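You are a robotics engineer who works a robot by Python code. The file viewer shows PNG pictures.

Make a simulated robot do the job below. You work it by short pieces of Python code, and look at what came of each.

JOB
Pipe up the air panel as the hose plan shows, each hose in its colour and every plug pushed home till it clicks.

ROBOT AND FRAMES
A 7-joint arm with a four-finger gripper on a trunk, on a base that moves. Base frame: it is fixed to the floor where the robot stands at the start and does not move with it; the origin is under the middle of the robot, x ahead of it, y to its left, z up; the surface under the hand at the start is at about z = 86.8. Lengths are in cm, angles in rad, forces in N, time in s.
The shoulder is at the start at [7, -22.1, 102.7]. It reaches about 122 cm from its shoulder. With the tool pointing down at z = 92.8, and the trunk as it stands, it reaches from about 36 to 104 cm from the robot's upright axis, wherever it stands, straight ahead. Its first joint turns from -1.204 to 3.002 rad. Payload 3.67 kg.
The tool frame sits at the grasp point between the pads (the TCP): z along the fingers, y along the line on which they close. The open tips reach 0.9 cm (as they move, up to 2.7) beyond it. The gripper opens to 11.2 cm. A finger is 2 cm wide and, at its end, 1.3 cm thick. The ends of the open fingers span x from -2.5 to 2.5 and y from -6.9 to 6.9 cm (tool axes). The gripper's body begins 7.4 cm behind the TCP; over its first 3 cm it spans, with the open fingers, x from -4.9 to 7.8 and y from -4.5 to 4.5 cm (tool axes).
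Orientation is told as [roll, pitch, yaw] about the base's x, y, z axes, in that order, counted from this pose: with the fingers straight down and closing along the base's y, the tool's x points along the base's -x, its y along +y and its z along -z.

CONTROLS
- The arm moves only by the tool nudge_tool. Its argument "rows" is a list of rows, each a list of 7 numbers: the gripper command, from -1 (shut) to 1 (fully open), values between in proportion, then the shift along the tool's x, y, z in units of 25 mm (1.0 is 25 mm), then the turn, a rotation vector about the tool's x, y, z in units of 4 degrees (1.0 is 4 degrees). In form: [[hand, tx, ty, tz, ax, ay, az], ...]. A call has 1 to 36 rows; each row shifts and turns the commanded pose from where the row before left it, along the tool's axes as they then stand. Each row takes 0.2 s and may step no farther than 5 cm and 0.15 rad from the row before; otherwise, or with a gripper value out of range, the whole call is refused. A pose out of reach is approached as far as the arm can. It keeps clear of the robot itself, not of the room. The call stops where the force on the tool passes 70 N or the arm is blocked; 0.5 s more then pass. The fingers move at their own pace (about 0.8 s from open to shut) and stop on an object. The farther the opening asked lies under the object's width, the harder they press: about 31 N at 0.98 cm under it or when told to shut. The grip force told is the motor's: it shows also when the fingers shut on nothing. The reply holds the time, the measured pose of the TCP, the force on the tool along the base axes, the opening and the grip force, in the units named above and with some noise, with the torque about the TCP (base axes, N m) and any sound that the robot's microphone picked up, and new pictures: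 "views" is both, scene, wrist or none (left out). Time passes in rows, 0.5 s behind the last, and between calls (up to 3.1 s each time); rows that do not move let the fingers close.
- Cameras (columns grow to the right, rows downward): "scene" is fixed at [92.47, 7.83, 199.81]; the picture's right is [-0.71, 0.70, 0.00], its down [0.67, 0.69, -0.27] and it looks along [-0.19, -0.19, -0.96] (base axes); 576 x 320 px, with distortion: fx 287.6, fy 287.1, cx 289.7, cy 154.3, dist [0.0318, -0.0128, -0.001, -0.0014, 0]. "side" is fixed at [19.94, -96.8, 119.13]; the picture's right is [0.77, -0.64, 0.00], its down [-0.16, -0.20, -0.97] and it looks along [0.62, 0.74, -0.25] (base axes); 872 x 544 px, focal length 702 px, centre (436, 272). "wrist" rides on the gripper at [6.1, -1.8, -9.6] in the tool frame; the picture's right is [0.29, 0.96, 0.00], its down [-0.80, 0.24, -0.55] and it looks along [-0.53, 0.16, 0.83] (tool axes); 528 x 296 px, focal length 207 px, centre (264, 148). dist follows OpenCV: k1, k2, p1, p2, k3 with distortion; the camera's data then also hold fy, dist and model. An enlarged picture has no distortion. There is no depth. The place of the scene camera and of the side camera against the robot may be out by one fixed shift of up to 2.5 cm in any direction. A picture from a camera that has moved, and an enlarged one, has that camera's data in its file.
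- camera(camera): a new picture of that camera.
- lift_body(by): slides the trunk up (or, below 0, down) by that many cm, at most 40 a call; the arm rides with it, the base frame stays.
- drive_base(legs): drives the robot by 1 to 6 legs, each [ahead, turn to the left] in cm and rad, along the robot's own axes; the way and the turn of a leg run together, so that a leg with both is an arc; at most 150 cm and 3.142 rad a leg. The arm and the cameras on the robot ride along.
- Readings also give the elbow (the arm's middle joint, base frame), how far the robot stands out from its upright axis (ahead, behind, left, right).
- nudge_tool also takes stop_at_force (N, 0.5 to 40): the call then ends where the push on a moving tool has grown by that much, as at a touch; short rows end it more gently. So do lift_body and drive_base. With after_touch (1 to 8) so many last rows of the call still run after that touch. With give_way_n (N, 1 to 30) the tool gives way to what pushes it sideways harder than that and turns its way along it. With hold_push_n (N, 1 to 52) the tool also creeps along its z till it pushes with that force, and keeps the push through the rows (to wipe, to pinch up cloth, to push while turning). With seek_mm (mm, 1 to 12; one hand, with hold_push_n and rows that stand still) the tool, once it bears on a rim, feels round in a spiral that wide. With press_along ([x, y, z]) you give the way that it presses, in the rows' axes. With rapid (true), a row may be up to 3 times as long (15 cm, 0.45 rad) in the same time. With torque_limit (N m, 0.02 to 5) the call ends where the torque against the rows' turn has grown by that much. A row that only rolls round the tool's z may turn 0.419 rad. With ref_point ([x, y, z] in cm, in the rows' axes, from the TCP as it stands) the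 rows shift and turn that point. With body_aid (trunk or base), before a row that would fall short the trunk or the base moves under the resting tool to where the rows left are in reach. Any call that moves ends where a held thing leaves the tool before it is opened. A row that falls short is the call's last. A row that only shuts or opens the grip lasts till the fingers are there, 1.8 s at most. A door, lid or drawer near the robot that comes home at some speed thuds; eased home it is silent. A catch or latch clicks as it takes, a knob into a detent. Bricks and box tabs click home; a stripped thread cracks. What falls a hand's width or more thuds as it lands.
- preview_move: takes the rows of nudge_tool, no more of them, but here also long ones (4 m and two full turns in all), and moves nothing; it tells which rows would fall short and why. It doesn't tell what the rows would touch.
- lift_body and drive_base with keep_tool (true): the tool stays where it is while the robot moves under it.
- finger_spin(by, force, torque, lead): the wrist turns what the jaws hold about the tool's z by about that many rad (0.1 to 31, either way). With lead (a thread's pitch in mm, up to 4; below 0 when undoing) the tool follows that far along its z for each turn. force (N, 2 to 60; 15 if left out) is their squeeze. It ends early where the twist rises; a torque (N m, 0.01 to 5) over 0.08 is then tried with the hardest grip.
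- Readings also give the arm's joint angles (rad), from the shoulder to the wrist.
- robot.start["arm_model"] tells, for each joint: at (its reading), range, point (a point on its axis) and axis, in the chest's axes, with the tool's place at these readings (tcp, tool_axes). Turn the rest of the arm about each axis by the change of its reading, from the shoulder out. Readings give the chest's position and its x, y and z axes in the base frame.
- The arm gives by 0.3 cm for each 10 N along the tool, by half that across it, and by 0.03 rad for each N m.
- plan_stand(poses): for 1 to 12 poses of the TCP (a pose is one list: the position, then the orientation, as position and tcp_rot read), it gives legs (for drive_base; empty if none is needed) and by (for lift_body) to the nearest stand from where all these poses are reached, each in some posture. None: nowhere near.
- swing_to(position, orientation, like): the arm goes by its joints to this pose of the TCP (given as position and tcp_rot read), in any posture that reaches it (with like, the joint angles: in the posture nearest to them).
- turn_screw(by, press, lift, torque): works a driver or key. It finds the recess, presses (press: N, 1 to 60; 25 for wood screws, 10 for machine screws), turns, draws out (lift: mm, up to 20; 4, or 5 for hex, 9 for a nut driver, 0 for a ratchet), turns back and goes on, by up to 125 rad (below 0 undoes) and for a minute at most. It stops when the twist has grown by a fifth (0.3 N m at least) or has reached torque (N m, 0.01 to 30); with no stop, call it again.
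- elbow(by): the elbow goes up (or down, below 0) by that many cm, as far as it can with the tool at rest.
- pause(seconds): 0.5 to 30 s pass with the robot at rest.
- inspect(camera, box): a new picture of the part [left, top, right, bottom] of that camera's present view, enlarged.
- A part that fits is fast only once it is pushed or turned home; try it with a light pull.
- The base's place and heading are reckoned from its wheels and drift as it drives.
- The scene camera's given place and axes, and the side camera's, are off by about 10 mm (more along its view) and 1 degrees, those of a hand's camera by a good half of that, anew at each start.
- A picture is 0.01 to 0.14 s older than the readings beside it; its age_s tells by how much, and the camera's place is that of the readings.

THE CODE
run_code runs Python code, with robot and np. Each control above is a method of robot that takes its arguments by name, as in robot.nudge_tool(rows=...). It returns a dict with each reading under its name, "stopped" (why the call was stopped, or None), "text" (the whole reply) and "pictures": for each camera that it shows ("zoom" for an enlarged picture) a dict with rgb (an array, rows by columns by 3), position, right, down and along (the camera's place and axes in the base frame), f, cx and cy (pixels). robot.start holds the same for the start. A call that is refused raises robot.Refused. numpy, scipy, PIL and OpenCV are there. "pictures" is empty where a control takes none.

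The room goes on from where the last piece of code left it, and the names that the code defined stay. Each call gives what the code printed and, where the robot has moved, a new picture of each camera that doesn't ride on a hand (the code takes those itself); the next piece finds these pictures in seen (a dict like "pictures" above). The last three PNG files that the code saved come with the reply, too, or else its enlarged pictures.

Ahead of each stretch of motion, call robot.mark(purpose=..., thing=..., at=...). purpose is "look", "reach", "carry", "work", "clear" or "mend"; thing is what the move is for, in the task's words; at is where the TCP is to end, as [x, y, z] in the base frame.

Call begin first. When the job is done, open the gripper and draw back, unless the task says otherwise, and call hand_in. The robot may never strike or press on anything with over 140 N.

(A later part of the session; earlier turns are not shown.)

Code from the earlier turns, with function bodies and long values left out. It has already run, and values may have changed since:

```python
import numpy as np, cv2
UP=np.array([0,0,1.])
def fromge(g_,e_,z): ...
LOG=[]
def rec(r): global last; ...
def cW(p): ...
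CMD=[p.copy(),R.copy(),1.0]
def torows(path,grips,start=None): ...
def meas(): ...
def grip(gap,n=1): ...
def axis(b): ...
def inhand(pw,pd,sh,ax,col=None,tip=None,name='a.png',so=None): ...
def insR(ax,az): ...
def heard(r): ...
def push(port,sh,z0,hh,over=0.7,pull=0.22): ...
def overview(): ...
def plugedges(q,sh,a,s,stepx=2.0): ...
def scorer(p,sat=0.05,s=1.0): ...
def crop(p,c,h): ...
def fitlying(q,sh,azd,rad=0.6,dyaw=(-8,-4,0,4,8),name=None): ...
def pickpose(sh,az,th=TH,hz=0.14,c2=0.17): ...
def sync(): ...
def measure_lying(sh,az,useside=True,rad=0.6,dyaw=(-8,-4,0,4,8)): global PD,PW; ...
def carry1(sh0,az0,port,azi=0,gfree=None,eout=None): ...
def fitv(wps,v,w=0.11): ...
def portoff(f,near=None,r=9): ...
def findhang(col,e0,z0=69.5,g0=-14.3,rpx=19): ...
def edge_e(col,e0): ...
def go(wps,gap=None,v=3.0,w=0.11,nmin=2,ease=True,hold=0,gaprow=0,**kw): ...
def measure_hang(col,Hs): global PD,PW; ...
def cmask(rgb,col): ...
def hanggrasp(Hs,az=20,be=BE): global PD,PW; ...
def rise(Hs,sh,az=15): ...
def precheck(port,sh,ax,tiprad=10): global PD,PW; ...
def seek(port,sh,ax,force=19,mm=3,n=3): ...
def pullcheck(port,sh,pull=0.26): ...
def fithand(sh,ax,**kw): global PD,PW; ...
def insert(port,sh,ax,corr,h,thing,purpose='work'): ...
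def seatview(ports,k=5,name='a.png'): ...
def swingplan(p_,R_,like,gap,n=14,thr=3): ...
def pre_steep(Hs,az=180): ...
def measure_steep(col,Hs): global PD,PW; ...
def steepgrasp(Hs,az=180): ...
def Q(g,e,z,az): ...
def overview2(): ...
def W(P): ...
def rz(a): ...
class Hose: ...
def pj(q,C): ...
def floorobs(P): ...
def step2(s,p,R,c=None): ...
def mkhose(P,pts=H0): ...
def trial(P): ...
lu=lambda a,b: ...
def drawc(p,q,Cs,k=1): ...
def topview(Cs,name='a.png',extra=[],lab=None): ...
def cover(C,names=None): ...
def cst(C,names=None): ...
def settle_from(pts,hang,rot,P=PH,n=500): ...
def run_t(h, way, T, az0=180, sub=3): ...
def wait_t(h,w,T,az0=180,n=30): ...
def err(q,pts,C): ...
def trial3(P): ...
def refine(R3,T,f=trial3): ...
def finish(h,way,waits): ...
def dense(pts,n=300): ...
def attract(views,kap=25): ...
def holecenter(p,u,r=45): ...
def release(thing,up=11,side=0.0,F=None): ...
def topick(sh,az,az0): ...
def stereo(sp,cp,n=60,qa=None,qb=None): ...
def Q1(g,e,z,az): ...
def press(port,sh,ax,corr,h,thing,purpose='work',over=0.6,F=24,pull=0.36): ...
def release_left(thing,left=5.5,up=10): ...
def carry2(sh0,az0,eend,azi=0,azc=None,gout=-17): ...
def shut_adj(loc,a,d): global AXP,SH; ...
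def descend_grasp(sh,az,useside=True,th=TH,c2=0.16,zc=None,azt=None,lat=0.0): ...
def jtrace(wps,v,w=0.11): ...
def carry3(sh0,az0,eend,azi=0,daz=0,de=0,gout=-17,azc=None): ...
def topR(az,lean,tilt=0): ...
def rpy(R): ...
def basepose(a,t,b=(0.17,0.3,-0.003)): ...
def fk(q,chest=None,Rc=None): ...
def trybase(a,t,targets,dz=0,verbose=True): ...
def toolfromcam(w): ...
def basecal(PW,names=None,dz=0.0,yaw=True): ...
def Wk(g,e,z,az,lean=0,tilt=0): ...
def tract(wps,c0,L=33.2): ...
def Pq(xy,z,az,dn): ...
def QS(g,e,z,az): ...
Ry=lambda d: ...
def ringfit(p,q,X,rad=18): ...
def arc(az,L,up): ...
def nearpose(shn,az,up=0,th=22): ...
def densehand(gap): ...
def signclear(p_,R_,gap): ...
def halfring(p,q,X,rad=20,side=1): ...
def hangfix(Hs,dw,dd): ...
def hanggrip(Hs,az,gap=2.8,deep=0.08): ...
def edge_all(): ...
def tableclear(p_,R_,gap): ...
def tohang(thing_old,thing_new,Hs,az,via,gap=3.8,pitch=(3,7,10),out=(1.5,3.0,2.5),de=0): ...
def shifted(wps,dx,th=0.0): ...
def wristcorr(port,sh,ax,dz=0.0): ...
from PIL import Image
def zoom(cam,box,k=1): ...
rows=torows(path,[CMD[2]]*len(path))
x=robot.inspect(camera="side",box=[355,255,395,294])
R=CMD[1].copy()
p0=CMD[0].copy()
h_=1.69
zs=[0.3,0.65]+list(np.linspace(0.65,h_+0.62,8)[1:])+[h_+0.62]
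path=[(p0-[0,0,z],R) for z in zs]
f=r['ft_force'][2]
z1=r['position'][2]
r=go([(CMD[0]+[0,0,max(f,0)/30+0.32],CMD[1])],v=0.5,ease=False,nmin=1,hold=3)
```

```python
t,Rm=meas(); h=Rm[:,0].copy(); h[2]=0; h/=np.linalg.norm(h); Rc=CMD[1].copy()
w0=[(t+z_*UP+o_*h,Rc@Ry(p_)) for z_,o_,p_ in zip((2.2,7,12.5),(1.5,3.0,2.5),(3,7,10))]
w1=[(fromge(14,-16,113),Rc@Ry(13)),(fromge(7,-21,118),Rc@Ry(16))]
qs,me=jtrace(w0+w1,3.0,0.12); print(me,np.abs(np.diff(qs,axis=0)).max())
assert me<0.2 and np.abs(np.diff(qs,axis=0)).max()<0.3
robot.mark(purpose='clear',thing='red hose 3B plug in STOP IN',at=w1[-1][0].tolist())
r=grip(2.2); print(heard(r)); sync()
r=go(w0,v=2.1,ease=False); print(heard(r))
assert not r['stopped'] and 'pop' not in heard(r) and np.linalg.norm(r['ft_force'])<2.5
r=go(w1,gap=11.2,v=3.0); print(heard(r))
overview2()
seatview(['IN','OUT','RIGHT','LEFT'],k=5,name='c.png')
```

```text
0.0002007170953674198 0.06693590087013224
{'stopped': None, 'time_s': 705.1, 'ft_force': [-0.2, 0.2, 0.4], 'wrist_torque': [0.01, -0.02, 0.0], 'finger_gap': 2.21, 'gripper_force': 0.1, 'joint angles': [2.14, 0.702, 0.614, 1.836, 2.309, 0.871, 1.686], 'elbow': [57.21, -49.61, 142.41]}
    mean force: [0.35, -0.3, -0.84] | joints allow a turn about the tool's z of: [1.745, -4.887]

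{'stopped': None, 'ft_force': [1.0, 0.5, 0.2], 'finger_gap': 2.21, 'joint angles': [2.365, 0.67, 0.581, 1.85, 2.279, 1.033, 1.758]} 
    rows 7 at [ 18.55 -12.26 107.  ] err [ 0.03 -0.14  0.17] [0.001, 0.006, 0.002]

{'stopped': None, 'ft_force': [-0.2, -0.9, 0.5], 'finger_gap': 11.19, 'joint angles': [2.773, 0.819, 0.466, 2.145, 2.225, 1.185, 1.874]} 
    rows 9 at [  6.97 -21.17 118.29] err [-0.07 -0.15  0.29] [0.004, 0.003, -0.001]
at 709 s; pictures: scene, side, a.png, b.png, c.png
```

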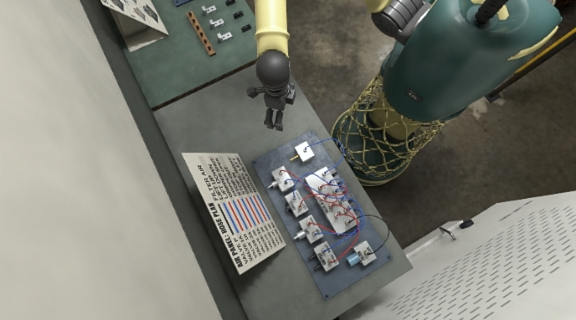

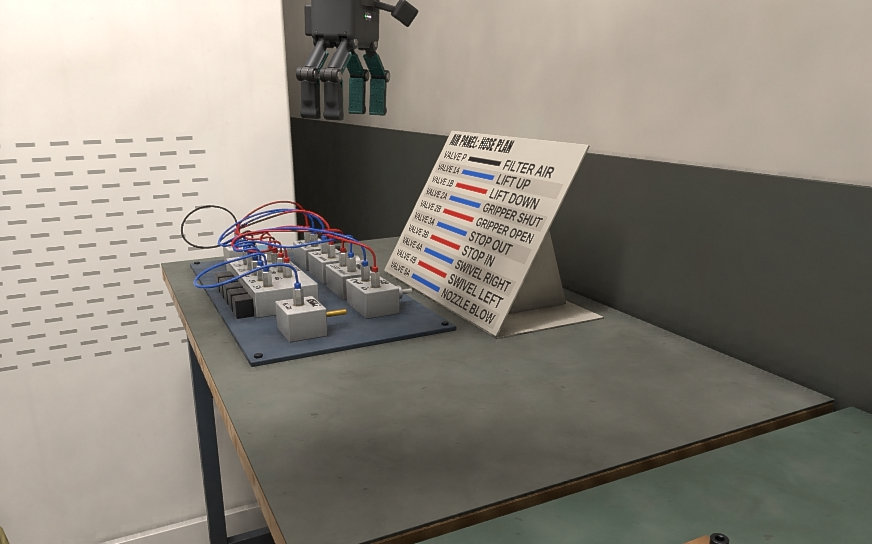

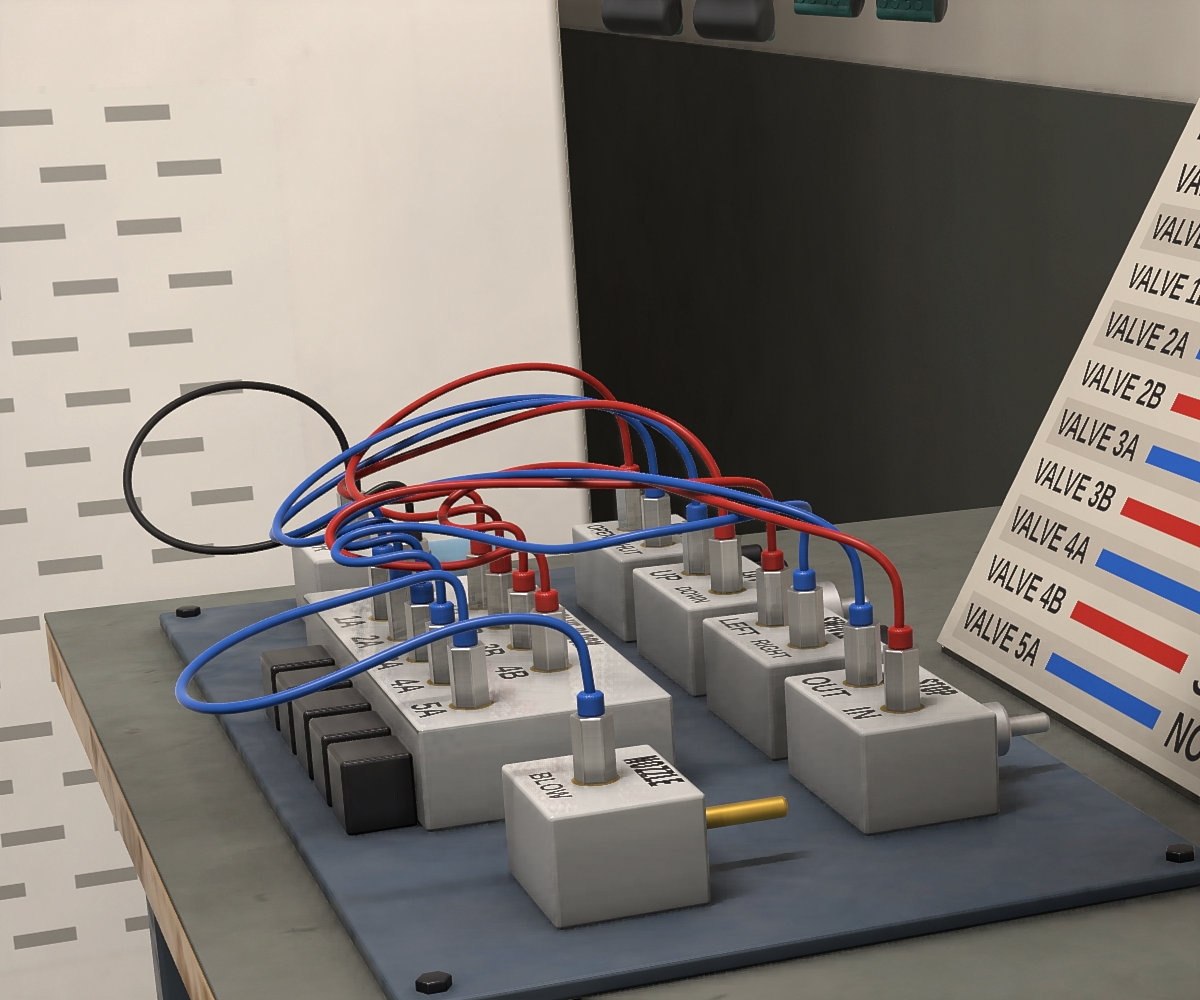

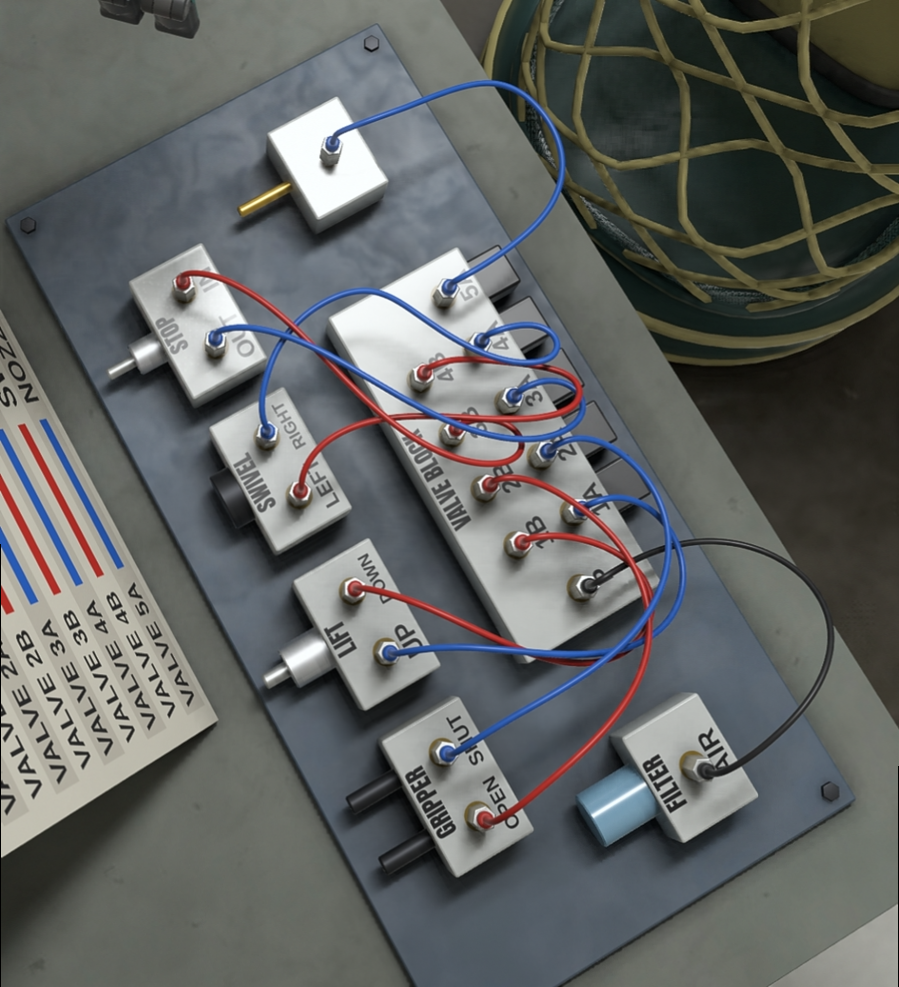

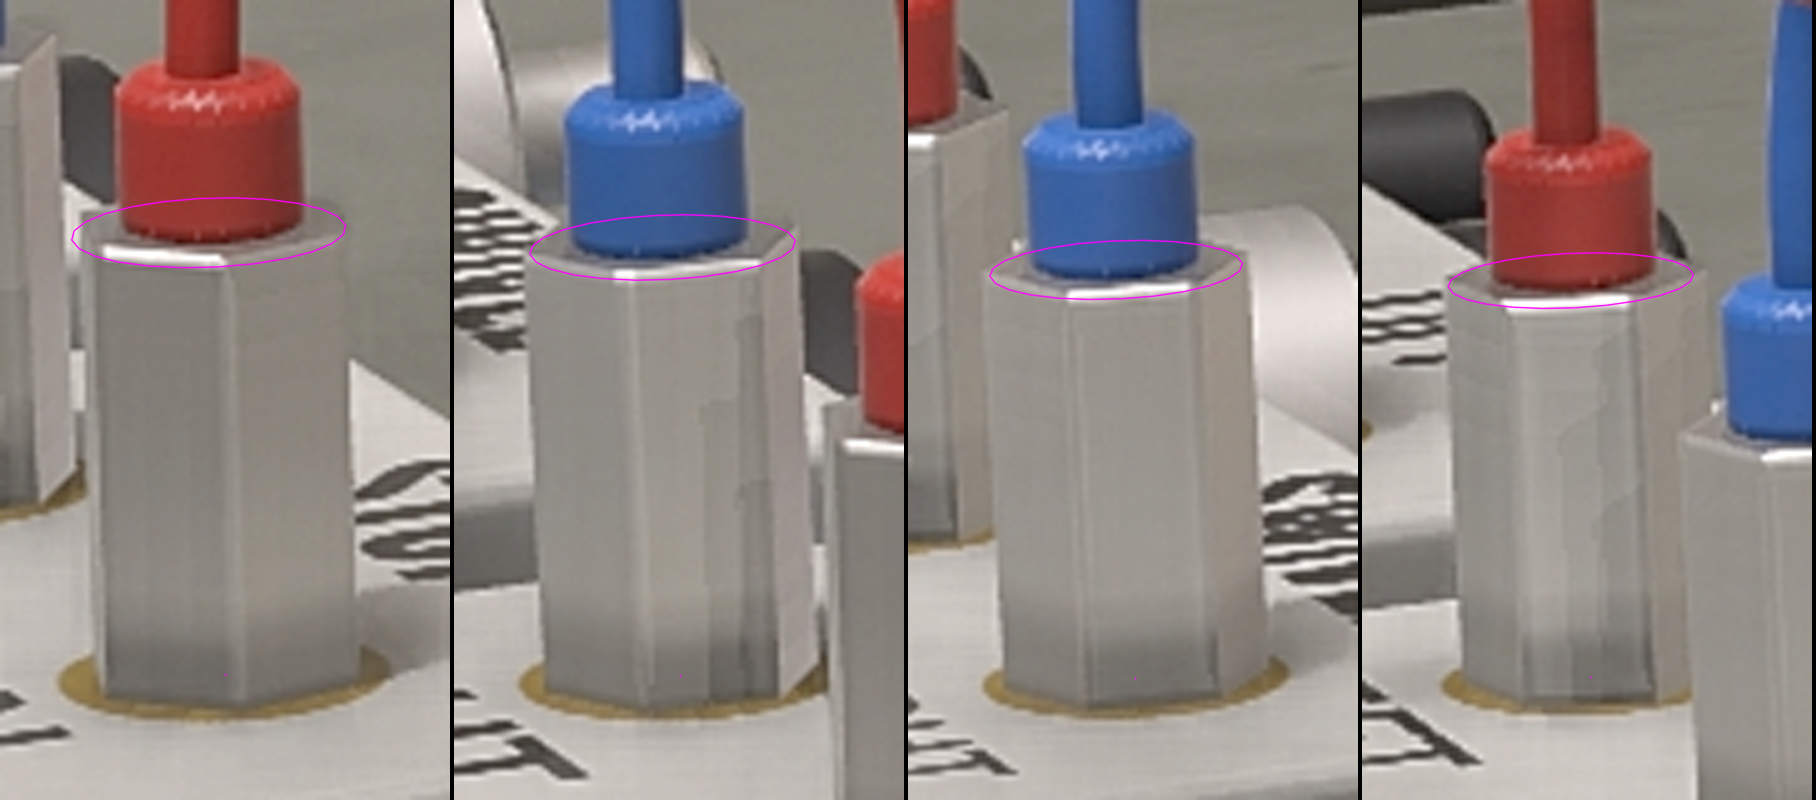

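```python
seatview(['5A','4A','3A','2A','1A'],k=4,name='a.png')
seatview(['4B','3B','2B','1B','P'],k=4,name='b.png')
seatview(['DOWN','UP','SHUT','OPEN','AIR'],k=4,name='c.png')
```

```text
at 709 s; pictures: a.png, b.png, c.png
```

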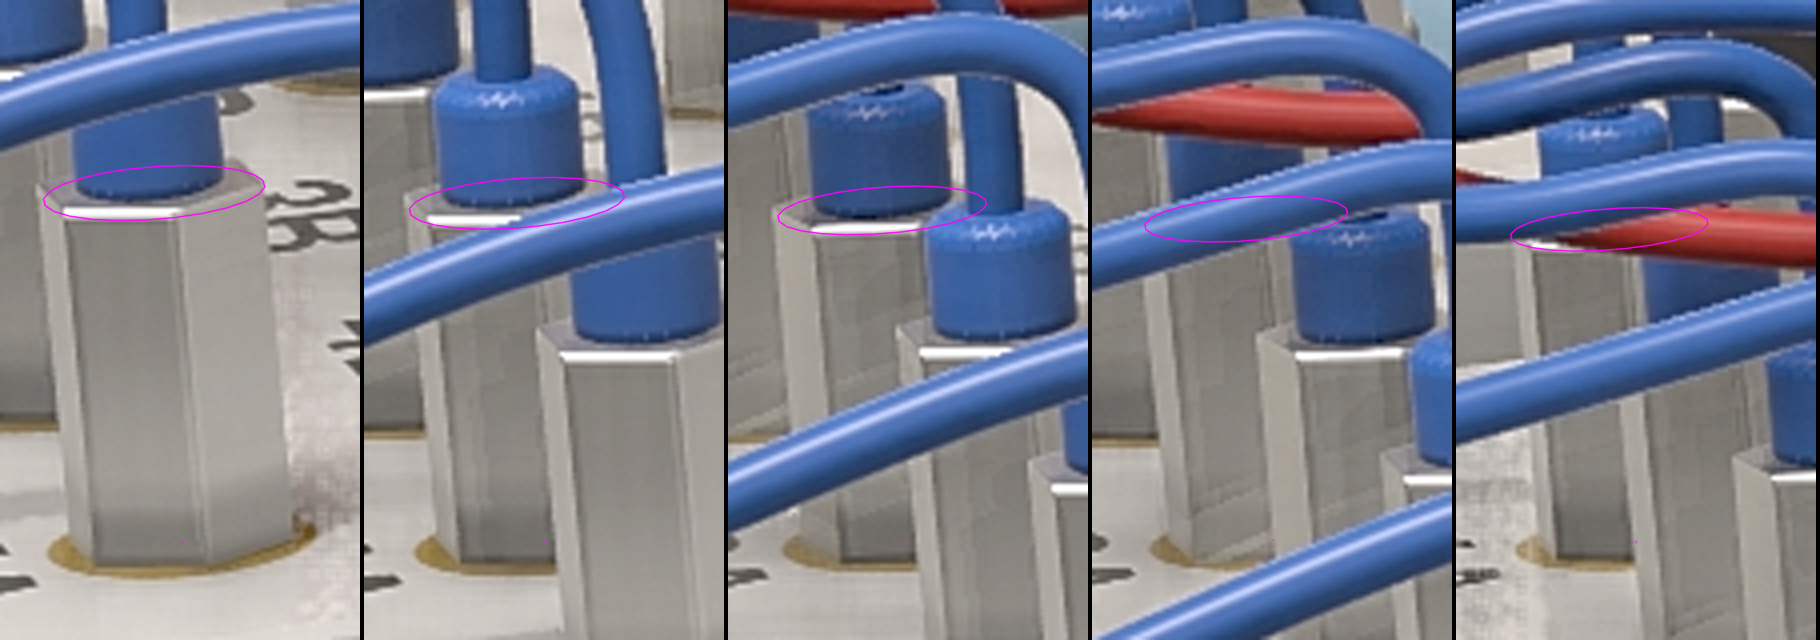

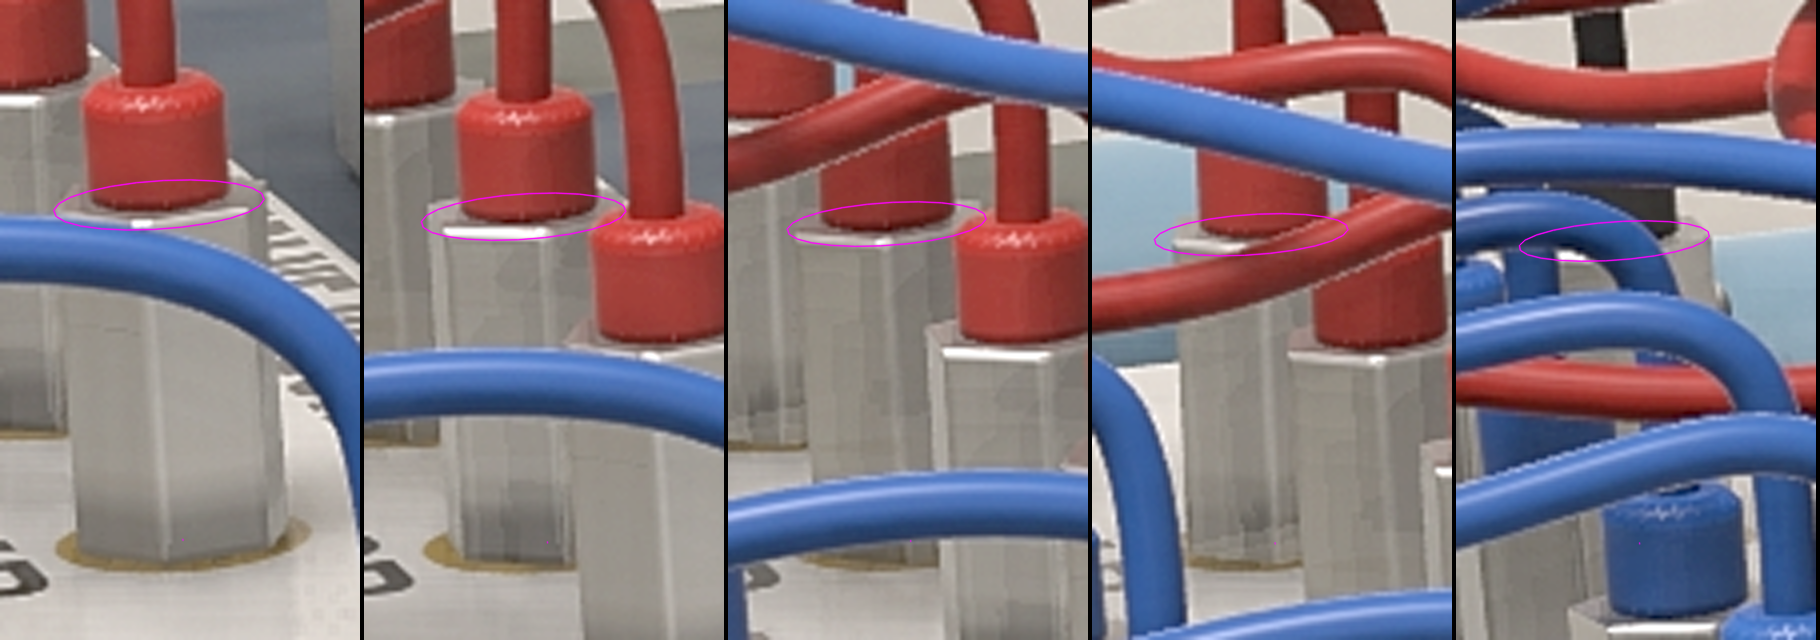

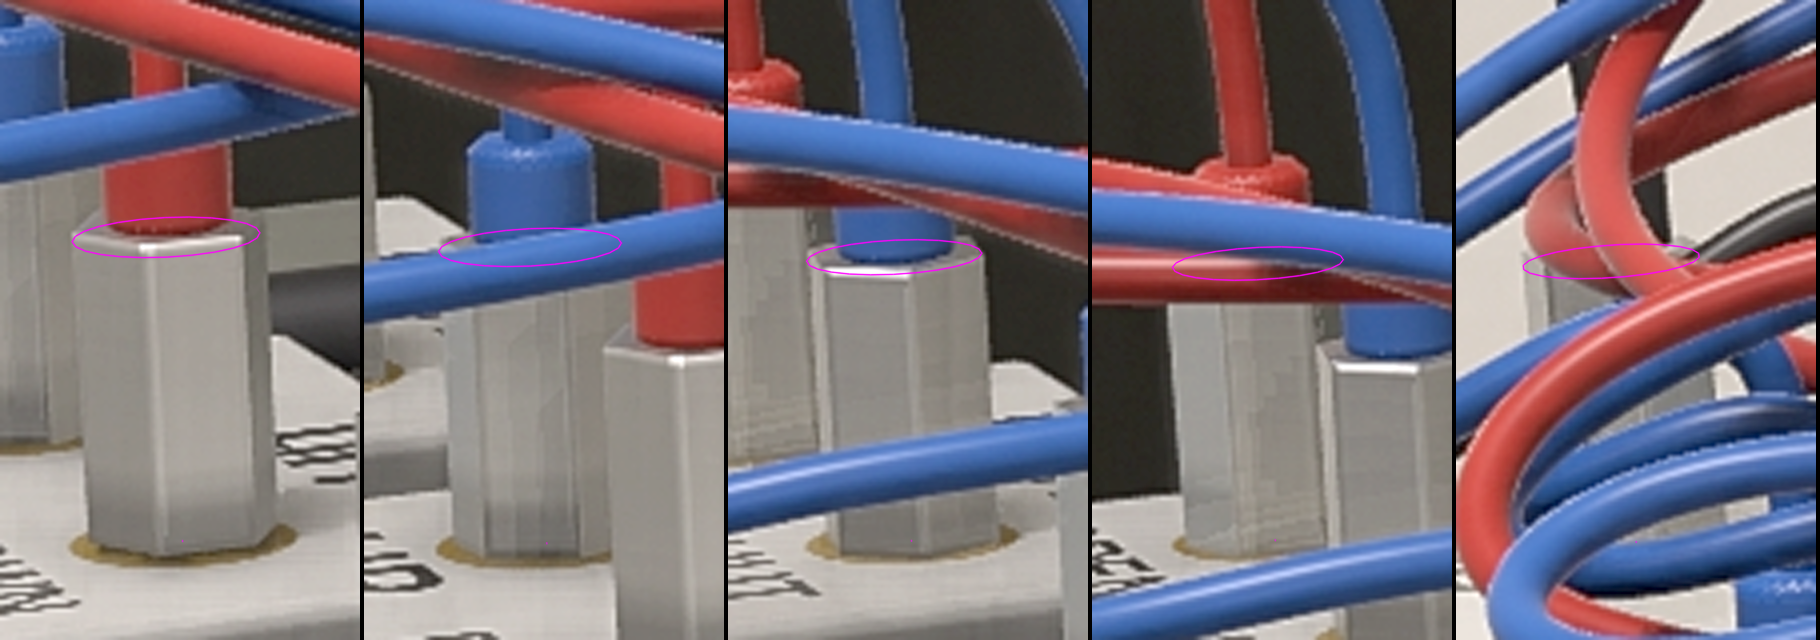

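Request:
hand_in()

```text
Handed in.
```

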